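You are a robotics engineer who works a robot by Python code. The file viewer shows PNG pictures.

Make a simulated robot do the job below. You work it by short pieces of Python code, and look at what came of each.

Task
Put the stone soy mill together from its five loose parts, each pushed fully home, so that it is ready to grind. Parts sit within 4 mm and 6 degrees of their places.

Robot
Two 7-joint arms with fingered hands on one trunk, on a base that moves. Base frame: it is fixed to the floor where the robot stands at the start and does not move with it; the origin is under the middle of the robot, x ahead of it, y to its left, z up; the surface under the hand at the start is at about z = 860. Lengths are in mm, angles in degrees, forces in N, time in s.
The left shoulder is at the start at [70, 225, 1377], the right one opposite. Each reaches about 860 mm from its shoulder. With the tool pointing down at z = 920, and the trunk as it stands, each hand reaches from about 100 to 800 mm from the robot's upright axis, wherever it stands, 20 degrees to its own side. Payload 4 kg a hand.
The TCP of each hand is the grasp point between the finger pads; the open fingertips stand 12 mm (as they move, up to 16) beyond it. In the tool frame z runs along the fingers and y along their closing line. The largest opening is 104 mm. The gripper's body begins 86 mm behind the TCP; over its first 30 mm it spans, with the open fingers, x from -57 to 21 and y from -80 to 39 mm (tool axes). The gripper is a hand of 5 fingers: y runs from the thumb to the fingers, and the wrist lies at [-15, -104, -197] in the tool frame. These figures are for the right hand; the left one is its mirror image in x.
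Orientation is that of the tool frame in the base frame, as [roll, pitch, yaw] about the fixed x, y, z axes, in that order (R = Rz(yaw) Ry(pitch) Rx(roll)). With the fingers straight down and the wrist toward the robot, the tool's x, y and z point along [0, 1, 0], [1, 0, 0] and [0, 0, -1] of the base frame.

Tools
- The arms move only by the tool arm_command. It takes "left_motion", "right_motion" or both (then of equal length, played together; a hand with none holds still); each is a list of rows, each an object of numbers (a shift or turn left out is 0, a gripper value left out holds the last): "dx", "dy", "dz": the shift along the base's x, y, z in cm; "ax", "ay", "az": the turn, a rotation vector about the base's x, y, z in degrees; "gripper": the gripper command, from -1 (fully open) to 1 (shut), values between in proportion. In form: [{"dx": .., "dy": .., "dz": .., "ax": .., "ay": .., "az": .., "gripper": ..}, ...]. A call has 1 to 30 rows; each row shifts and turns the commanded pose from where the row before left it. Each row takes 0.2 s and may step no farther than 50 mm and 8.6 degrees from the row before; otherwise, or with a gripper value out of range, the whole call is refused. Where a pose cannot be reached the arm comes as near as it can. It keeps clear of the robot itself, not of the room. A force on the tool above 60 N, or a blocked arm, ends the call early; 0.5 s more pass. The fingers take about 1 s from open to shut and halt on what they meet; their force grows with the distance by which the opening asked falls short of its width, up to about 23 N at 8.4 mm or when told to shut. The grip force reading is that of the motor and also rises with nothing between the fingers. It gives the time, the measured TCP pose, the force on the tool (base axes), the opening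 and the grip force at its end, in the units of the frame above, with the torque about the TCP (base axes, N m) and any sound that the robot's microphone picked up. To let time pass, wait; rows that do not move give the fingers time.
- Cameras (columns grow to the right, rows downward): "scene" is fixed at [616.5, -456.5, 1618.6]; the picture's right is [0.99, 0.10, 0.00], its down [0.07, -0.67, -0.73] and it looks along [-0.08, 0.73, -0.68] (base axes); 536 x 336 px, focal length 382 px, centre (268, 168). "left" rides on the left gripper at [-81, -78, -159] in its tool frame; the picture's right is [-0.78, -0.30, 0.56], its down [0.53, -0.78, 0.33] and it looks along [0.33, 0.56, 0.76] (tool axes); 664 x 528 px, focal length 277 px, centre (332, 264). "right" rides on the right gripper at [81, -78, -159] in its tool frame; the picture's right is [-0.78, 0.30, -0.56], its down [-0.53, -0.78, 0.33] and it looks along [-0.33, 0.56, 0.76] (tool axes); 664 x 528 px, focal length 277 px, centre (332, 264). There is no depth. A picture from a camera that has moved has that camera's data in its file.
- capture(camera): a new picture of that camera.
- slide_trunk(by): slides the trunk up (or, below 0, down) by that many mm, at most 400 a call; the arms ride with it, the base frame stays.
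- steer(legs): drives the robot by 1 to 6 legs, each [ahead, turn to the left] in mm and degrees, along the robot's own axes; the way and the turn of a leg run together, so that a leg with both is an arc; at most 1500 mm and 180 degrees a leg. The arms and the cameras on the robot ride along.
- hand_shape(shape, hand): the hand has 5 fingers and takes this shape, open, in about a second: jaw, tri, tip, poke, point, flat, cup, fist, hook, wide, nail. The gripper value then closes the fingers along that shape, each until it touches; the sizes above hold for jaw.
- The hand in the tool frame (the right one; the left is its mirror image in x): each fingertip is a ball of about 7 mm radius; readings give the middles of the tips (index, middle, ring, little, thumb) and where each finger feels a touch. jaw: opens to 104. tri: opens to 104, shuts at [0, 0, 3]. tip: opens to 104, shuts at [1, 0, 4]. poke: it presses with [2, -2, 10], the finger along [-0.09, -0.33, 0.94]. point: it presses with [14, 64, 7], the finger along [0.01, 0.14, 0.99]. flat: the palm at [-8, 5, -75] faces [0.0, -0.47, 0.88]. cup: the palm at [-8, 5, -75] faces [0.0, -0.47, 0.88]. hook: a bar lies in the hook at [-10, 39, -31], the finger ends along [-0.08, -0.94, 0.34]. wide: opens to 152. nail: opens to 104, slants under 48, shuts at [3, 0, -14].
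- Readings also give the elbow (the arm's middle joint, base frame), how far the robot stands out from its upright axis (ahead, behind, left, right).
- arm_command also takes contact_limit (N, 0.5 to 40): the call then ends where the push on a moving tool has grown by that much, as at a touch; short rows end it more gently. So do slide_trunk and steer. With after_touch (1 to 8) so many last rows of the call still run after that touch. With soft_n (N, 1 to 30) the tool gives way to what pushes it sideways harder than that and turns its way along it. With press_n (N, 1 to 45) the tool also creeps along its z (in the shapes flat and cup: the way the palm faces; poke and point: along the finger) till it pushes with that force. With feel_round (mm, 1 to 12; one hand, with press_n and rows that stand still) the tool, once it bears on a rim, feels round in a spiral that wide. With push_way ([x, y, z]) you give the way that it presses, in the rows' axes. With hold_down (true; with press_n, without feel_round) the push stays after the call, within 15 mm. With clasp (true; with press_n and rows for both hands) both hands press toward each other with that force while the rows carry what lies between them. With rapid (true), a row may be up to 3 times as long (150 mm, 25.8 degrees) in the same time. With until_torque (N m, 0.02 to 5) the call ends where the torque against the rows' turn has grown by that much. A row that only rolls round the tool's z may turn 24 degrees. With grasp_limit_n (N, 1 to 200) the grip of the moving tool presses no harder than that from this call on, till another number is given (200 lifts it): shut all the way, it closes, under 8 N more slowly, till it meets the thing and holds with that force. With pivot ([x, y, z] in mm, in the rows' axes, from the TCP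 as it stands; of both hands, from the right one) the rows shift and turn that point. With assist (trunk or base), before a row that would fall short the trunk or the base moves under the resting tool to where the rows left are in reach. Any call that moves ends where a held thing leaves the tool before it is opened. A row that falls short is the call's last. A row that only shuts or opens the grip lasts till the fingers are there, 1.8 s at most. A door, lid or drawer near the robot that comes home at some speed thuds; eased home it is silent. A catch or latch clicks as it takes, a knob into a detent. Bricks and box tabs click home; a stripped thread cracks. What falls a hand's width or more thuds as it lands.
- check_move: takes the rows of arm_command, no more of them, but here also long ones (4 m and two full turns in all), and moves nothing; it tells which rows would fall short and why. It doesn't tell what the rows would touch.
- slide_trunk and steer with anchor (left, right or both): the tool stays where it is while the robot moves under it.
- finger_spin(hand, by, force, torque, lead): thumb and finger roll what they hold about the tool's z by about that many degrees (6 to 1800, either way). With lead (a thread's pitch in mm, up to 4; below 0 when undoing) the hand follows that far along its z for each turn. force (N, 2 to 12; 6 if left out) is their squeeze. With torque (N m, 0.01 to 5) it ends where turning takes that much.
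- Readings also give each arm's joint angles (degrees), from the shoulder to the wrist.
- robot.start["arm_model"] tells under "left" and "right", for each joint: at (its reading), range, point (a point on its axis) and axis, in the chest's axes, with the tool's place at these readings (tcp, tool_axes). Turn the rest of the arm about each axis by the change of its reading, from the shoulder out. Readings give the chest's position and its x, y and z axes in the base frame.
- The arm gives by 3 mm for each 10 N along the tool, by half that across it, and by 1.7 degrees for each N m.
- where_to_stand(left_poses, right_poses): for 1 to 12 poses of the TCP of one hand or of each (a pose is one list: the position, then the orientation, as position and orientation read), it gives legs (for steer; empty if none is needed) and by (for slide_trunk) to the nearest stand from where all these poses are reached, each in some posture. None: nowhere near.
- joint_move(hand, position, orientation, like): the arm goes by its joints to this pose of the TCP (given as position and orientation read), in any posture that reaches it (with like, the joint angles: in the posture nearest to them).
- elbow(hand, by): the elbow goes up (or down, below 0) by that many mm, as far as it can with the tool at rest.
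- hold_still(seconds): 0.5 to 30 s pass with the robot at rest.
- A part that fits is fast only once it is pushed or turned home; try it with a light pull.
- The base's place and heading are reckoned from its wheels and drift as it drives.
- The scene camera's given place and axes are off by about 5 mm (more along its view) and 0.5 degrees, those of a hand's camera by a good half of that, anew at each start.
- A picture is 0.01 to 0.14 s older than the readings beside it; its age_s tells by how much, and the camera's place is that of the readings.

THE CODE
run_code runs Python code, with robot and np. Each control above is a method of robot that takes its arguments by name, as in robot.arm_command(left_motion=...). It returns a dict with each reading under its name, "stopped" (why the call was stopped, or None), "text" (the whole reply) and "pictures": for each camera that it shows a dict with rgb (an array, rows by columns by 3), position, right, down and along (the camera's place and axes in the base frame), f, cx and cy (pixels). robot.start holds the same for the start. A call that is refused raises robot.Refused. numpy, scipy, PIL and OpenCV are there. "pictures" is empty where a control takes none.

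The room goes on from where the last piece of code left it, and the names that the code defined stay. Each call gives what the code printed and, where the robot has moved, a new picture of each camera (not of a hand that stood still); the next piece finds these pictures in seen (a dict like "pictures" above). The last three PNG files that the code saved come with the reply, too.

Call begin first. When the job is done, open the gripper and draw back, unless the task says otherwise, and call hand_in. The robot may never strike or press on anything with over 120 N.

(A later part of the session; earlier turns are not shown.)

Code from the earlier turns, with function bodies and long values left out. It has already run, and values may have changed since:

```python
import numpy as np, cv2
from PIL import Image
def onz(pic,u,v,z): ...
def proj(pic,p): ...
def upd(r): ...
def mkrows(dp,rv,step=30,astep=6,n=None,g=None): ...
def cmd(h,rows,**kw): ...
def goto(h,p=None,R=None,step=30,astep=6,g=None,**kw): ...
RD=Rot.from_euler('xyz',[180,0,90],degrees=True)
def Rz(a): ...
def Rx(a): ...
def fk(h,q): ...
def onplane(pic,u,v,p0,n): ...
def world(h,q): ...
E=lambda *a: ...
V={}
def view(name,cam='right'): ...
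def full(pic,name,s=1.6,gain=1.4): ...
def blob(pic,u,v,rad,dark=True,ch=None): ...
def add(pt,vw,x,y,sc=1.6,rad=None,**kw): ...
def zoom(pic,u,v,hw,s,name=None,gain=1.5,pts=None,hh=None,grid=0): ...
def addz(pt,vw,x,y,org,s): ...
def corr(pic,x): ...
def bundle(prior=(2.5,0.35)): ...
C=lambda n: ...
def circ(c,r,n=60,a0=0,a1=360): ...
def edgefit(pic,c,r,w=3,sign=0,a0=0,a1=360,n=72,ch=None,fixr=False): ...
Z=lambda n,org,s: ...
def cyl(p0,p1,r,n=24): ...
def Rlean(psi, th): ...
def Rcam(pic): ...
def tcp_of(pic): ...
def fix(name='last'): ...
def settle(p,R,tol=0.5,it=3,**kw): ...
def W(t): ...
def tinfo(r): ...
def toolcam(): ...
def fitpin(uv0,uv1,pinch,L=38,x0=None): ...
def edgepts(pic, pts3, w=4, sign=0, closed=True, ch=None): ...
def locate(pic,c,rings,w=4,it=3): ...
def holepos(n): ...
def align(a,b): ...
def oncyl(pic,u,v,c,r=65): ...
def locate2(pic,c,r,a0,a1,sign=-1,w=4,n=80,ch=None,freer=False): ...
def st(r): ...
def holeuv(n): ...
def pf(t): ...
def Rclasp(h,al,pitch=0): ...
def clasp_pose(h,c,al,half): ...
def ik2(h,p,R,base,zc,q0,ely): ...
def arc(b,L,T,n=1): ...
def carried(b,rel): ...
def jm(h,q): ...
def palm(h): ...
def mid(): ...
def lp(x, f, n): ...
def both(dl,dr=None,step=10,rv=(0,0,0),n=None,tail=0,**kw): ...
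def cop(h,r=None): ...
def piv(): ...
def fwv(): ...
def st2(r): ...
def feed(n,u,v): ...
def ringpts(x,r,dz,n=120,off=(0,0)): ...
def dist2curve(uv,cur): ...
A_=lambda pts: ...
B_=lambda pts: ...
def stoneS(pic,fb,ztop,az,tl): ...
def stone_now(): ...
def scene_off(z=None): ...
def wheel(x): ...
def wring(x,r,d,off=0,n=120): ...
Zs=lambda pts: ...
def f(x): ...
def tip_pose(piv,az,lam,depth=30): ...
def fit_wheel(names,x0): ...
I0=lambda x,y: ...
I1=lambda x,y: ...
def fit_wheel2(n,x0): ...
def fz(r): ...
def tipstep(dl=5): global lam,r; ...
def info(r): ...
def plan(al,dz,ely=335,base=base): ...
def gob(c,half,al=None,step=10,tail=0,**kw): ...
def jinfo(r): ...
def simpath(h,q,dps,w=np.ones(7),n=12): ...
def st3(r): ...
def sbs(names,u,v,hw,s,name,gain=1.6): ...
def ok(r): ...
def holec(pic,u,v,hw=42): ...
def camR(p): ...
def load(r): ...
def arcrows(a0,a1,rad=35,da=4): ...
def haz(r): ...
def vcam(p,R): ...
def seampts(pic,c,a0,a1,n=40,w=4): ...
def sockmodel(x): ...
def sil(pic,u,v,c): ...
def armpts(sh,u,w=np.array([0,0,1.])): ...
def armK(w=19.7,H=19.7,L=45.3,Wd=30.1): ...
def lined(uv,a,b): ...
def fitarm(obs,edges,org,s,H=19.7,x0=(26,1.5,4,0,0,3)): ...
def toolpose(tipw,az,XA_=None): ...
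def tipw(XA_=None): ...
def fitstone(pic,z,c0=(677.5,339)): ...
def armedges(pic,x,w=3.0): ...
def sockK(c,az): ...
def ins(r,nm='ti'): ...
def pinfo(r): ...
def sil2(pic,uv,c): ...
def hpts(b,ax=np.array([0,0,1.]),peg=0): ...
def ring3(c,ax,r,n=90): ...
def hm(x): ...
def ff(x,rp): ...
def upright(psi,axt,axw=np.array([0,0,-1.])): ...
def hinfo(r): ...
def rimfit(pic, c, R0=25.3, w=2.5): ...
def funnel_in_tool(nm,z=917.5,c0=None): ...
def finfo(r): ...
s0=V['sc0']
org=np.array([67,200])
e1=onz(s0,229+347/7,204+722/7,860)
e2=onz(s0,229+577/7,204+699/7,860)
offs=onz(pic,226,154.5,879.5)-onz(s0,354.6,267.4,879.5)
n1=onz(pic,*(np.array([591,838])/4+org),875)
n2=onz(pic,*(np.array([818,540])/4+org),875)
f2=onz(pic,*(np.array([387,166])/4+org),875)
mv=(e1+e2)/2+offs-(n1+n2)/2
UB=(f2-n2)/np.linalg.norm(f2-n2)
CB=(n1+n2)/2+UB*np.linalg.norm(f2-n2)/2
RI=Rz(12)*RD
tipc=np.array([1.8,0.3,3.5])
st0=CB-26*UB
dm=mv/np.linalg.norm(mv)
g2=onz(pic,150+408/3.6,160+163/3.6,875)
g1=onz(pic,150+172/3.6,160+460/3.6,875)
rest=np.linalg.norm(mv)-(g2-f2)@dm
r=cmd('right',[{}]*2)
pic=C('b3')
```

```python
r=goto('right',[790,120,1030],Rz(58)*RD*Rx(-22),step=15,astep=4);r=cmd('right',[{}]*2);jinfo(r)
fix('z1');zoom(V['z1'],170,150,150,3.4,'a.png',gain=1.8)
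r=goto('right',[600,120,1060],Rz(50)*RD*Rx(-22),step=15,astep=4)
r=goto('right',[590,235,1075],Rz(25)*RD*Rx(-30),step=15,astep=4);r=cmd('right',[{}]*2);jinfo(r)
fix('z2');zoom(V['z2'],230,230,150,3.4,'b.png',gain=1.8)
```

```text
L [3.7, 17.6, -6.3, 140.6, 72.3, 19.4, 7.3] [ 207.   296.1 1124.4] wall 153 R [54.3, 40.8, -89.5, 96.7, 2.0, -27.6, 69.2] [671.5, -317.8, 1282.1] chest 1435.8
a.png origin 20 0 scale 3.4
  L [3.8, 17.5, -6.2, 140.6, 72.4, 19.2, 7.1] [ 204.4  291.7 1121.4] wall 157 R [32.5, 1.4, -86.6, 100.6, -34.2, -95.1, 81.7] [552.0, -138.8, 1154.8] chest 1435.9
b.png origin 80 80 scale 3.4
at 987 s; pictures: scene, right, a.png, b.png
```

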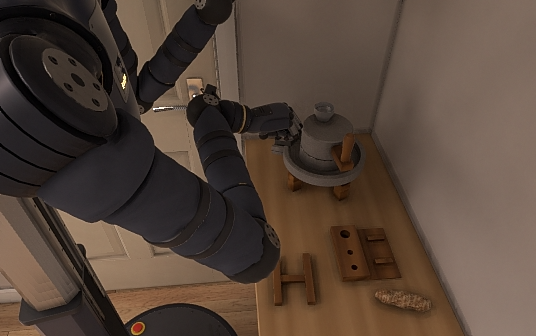

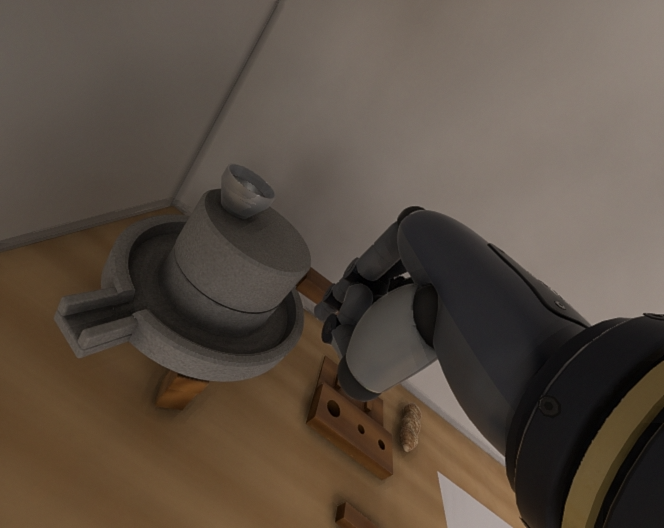

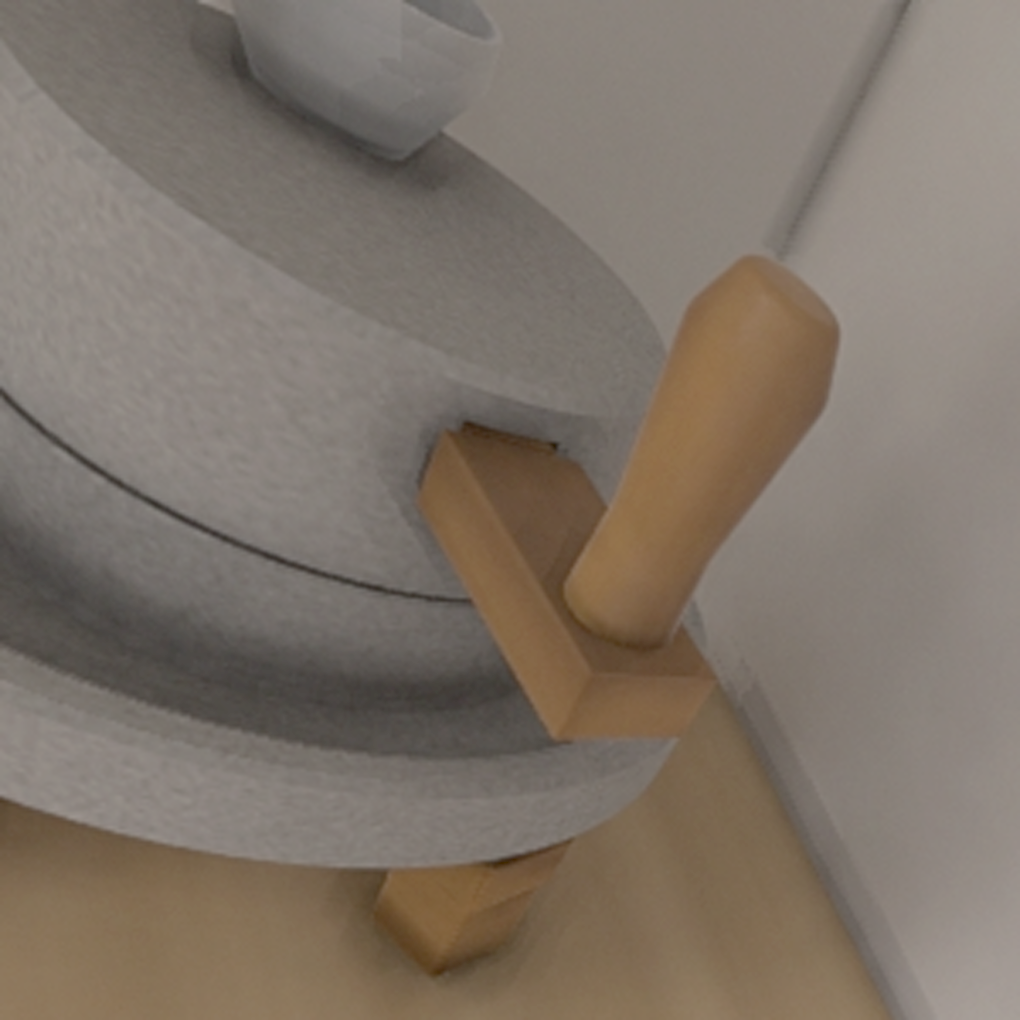

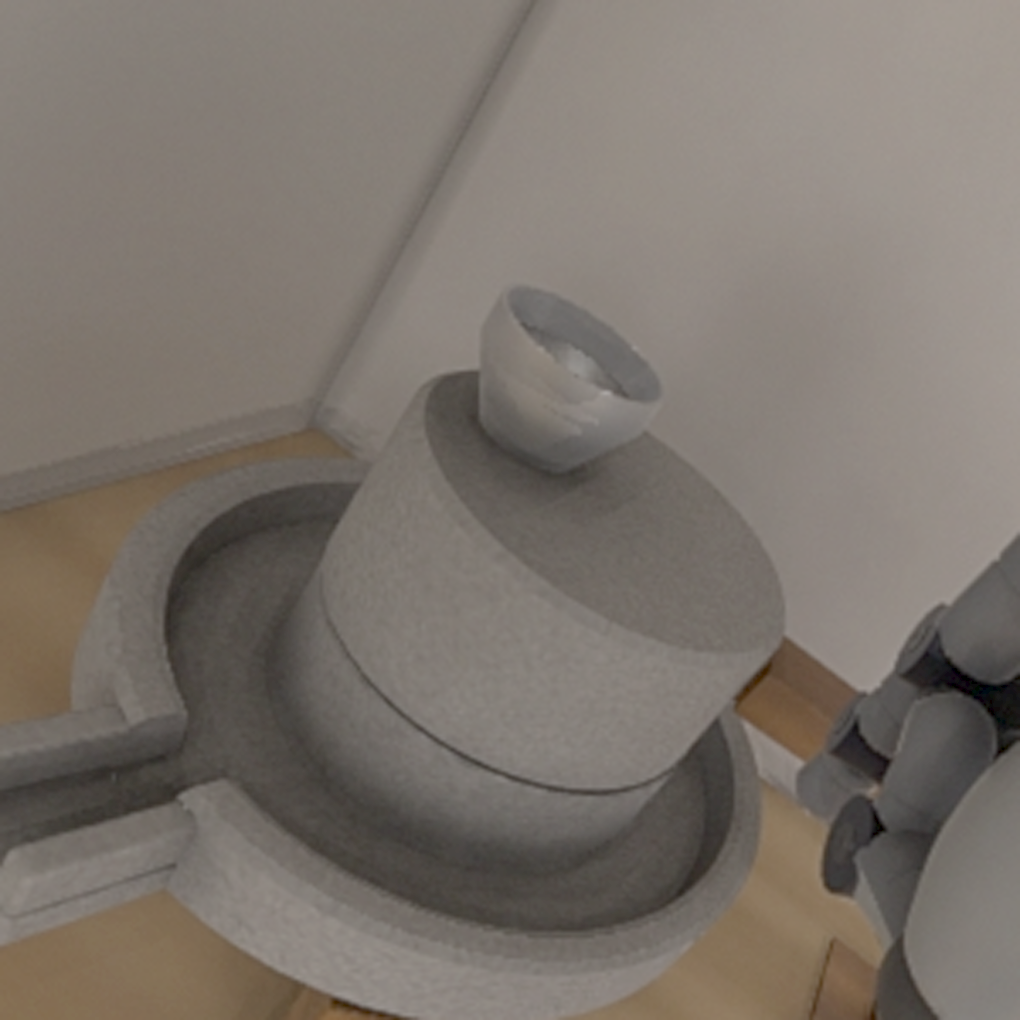

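```python
zoom(V['z2'],300,282,22,20,'a.png',gain=2.0)
# handle axis from silhouettes in two views
z1=C('z1');o1=np.array([20,0])
hb1=onz(z1,*(np.array([620,608])/3.4+o1),1023.3);ht1=onz(z1,*(np.array([795,290])/3.4+o1),1098.6)
pic=C('e2');o2=np.array([80,50])
print('handle base/top',hb1.round(1),ht1.round(1),np.degrees(np.arctan2(np.linalg.norm((ht1-hb1)[:2]),75.3)).round(1))
print('arm top corners',[onz(z1,*(np.array(uv)/3.4+o1),z).round(1) for uv,z in [((447,432),1024.5),((594,673),1022.8),((716,680),1022.8)]])
# funnel rim: free 3D fit in two views
FC=np.array([664.7,375.5,1073.]);obsP=[]
for nm in ['e1','z2','e2']:
    pic=C(nm);c=FC.copy()
    P=rimfit(pic,c,25,3);obsP.append((pic,P))
    zz=zoom(pic,*proj(pic,FC),35,5,None,1.9,pts=proj(pic,np.r_[circ(FC,26,30),circ(FC-[0,0,36.5],11.75,16)]))
    V['tmp_'+nm]=zz
o=Image.new('RGB',(1050,350))
for i,nm in enumerate(['e1','z2','e2']):o.paste(V['tmp_'+nm],(350*i,0))
o.save('b.png')
z2=C('z2');c2=np.array([678,343,0])
for nm,uv in dict(stL=(340,530),bedL=(298,612),stR=(700,737),bedR=(652,800)).items():
    dd,n=sil(z2,80+uv[0]/3.4,80+uv[1]/3.4,c2);print(nm,round(dd,1))
```

```text
a.png origin 278 260 scale 20
handle base/top [ 721.2  237.5 1023.3] [ 721.4  233.2 1098.6] 3.3
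arm top corners [array([ 690. ,  276.7, 1024.5]), array([ 713.9,  214.2, 1022.8]), array([ 740.3,  223.8, 1022.8])]
stL -62.5
bedL -61.2
stR 66.9
bedR 69.0
at 987 s; pictures: a.png, b.png
```

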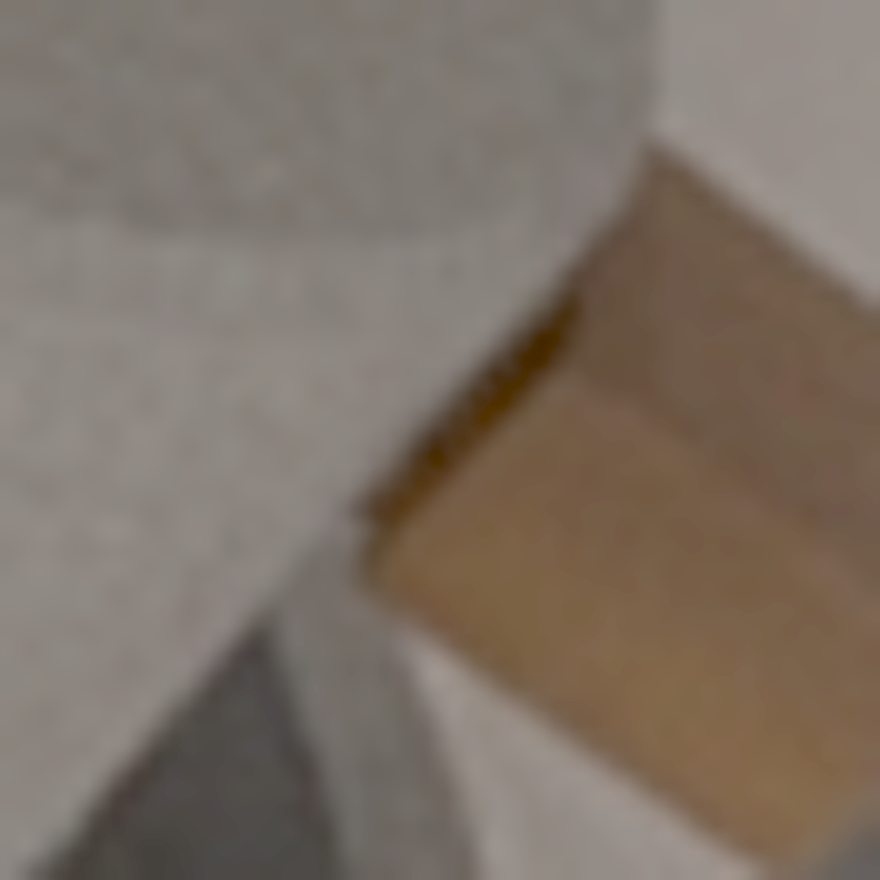

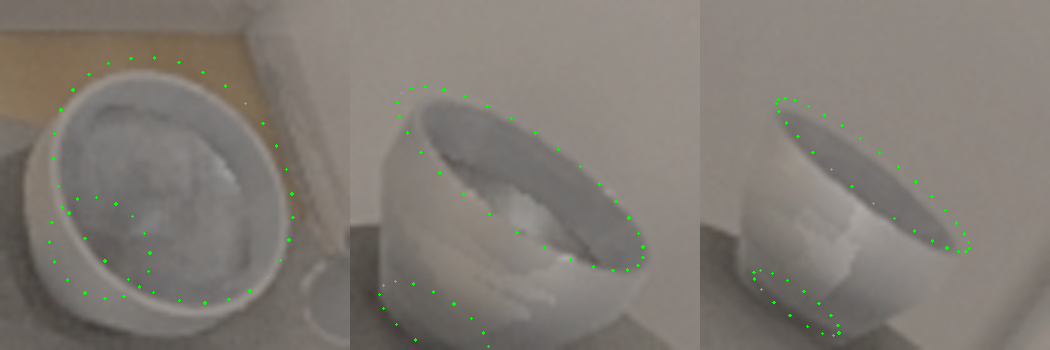

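```python
r=goto('right',[590,100,1100],Rz(40)*RD*Rx(-30),step=15,astep=4)
r=goto('right',[620,-60,1110],Rz(45)*RD*Rx(-30),step=15,astep=4);jinfo(r)
r=upd(robot.hand_shape(shape='jaw',hand='right'))
r=upd(robot.arm_command(left_motion=[{'gripper':-1}]*3,right_motion=[{'gripper':-1}]*3))
r=upd(robot.hold_still(seconds=3));print(r['text'])
V['sc']=robot.capture(camera='scene')['pictures']['scene']
sbs(['sc0','sc'],335,215,115,3.3,'a.png',gain=1.5)
view('end');zoom(V['end'],230,220,130,3.8,'b.png',gain=1.7)
```

```text
L [3.6, 17.9, -6.4, 140.6, 72.0, 19.7, 7.6] [ 205.1  296.  1123.8] wall 153 R [32.7, 67.2, -96.1, 143.8, -42.4, -63.0, 93.2] [587.2, -464.0, 1311.8] chest 1437.4
time_s: 996.7
left_position: [534.4, 301.4, 1539.2]
left_orientation: [45.6, 28.6, 42.4]
left_contact_force: [-0.3, 0.0, 0.1]
left_mean force: [0.04, -0.13, -0.01]
left_ft_torque: [0.03, 0.02, 0.01]
left_finger_gap: 60.0
left_finger_force: 0.0
left_shape: cup
left_fingertips: [[-19.2, 98.9, -27.9], [9.1, 109.8, -23.8], [38.3, 99.7, -28.4], [64.2, 76.6, -38.7], [-53.9, 40.2, -35.6]]
left_joint angles: [3.6, 17.9, -6.4, 140.6, 72.0, 19.7, 7.6]
left_elbow: [205.1, 296.0, 1123.8]
right_position: [618.7, -36.4, 1106.0]
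right_orientation: [150.4, 0.0, 134.1]
right_contact_force: [0.1, -0.2, 0.1]
right_mean force: [-0.08, 0.02, 0.13]
right_ft_torque: [0.02, 0.01, 0.0]
right_finger_gap: 104.1
right_finger_force: 0.1
right_shape: jaw
right_fingertips: [[5.9, 58.6, 2.9], [-11.0, 59.2, 3.8], [-27.4, 60.2, 0.0], [-43.3, 57.2, -18.7], [0.2, -60.2, 2.1]]
right_joint angles: [32.7, 67.1, -96.0, 143.7, -42.3, -63.1, 93.2]
right_elbow: [584.3, -460.1, 1315.8]
trunk travel left (down, up): [-932.0, 8.0]
robot x, y, heading: [237.8, -47.7, 24.4]
stands out: [463.0, 270.0, 387.0, 584.0]
chest position: [236.9, -47.7, 1437.2]
chest axes: [[0.9116, 0.4112, -0.0001], [-0.4112, 0.9116, 0.0001], [0.0001, 0.0, 1.0]]
stops so far: 1
b.png origin 100 90 scale 3.8
at 997 s; pictures: scene, right, left, a.png, b.png
```

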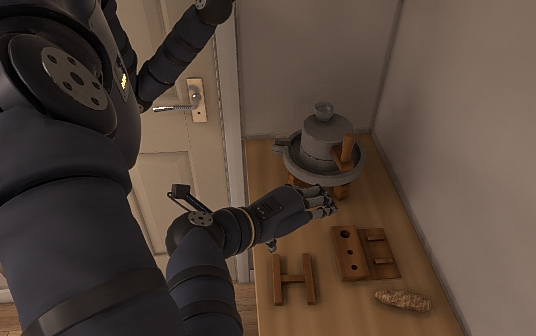

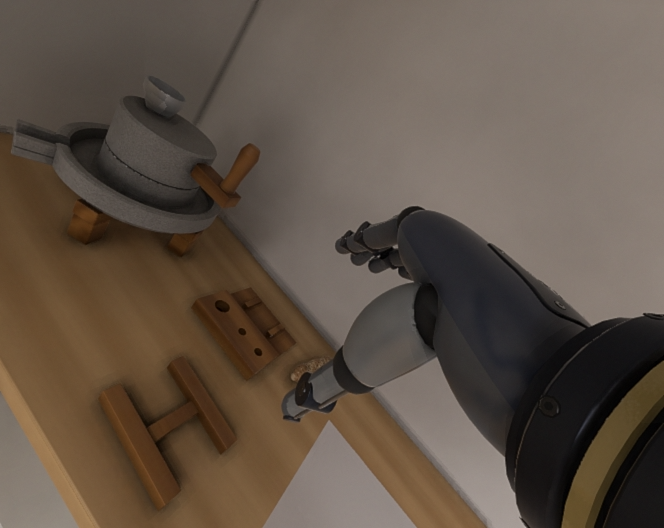

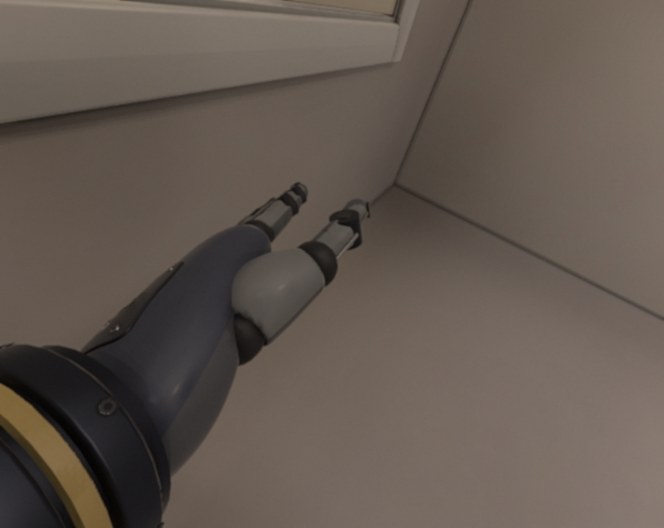

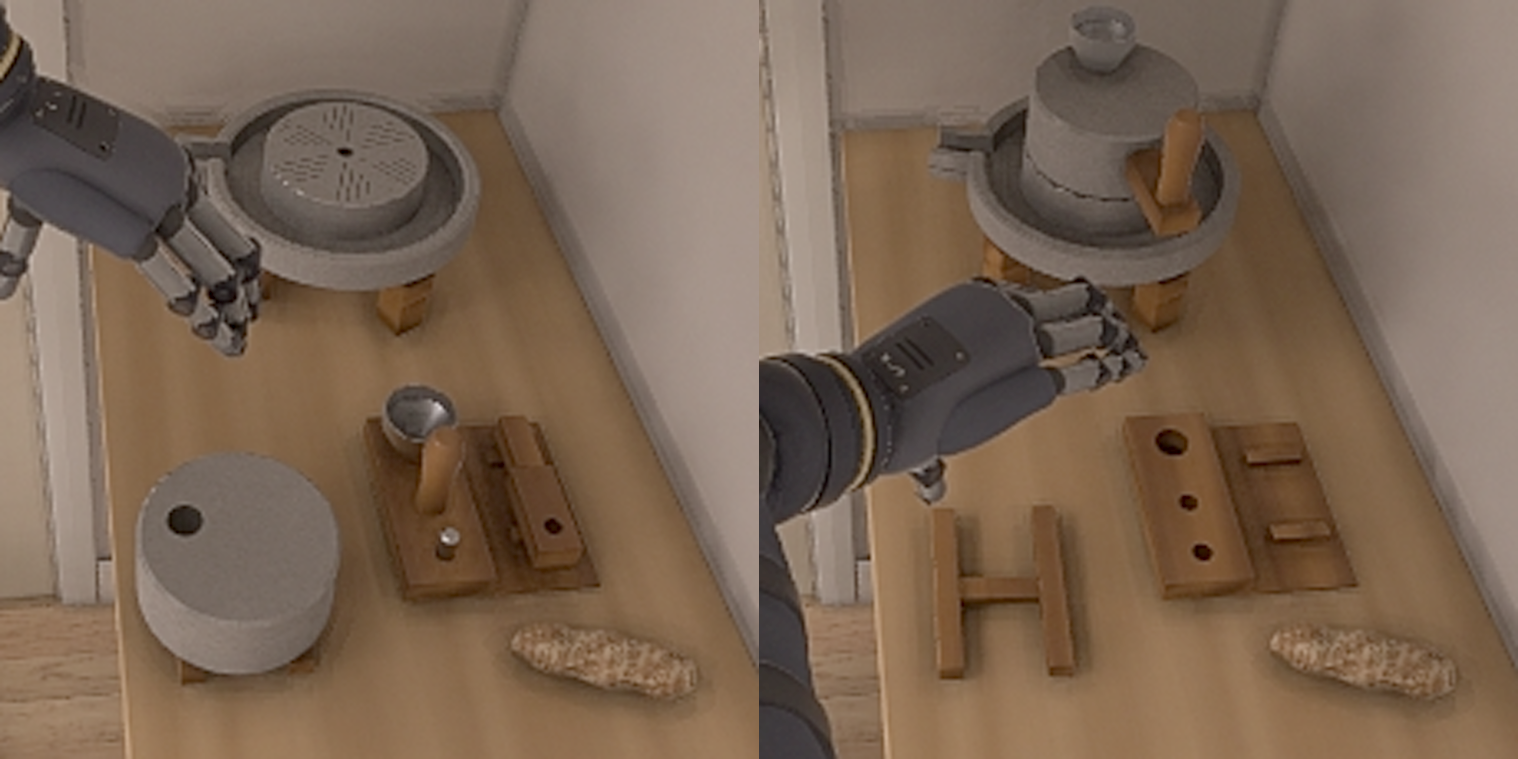

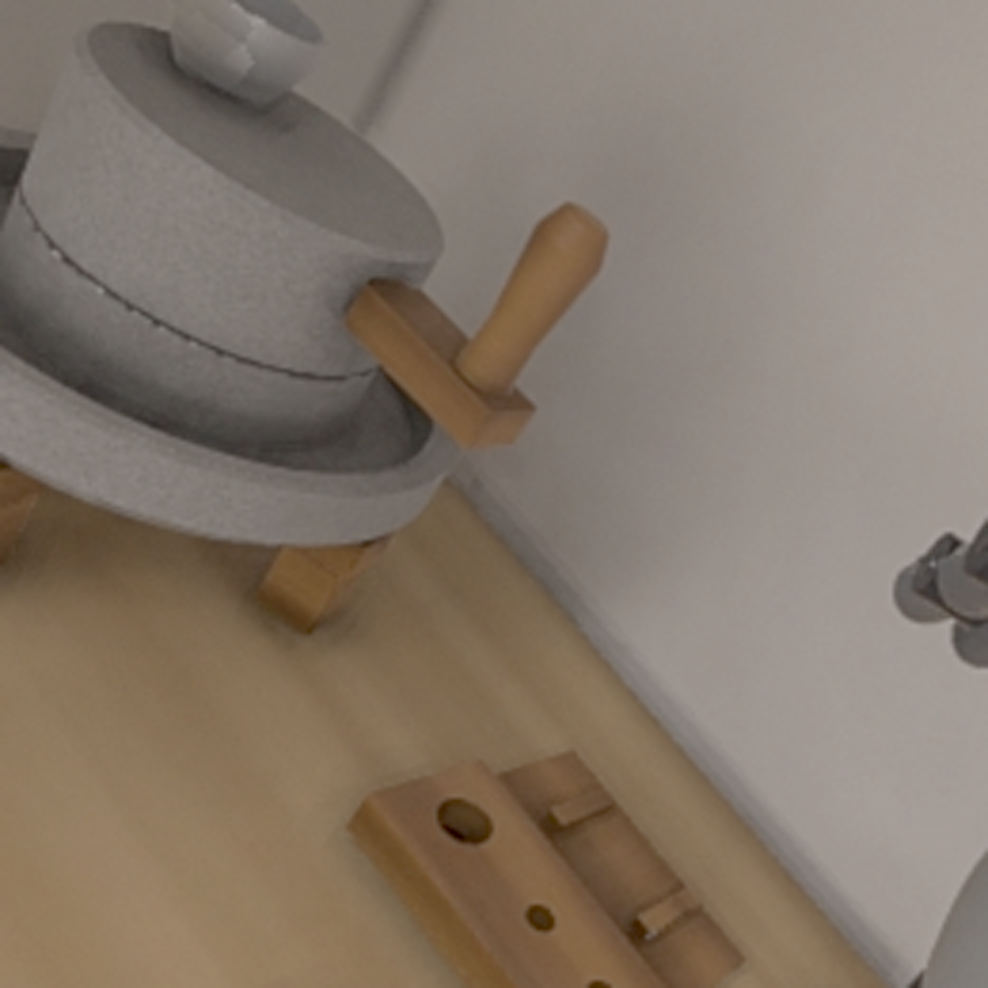

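Request:
hand_in()

```text
Handed in.
```

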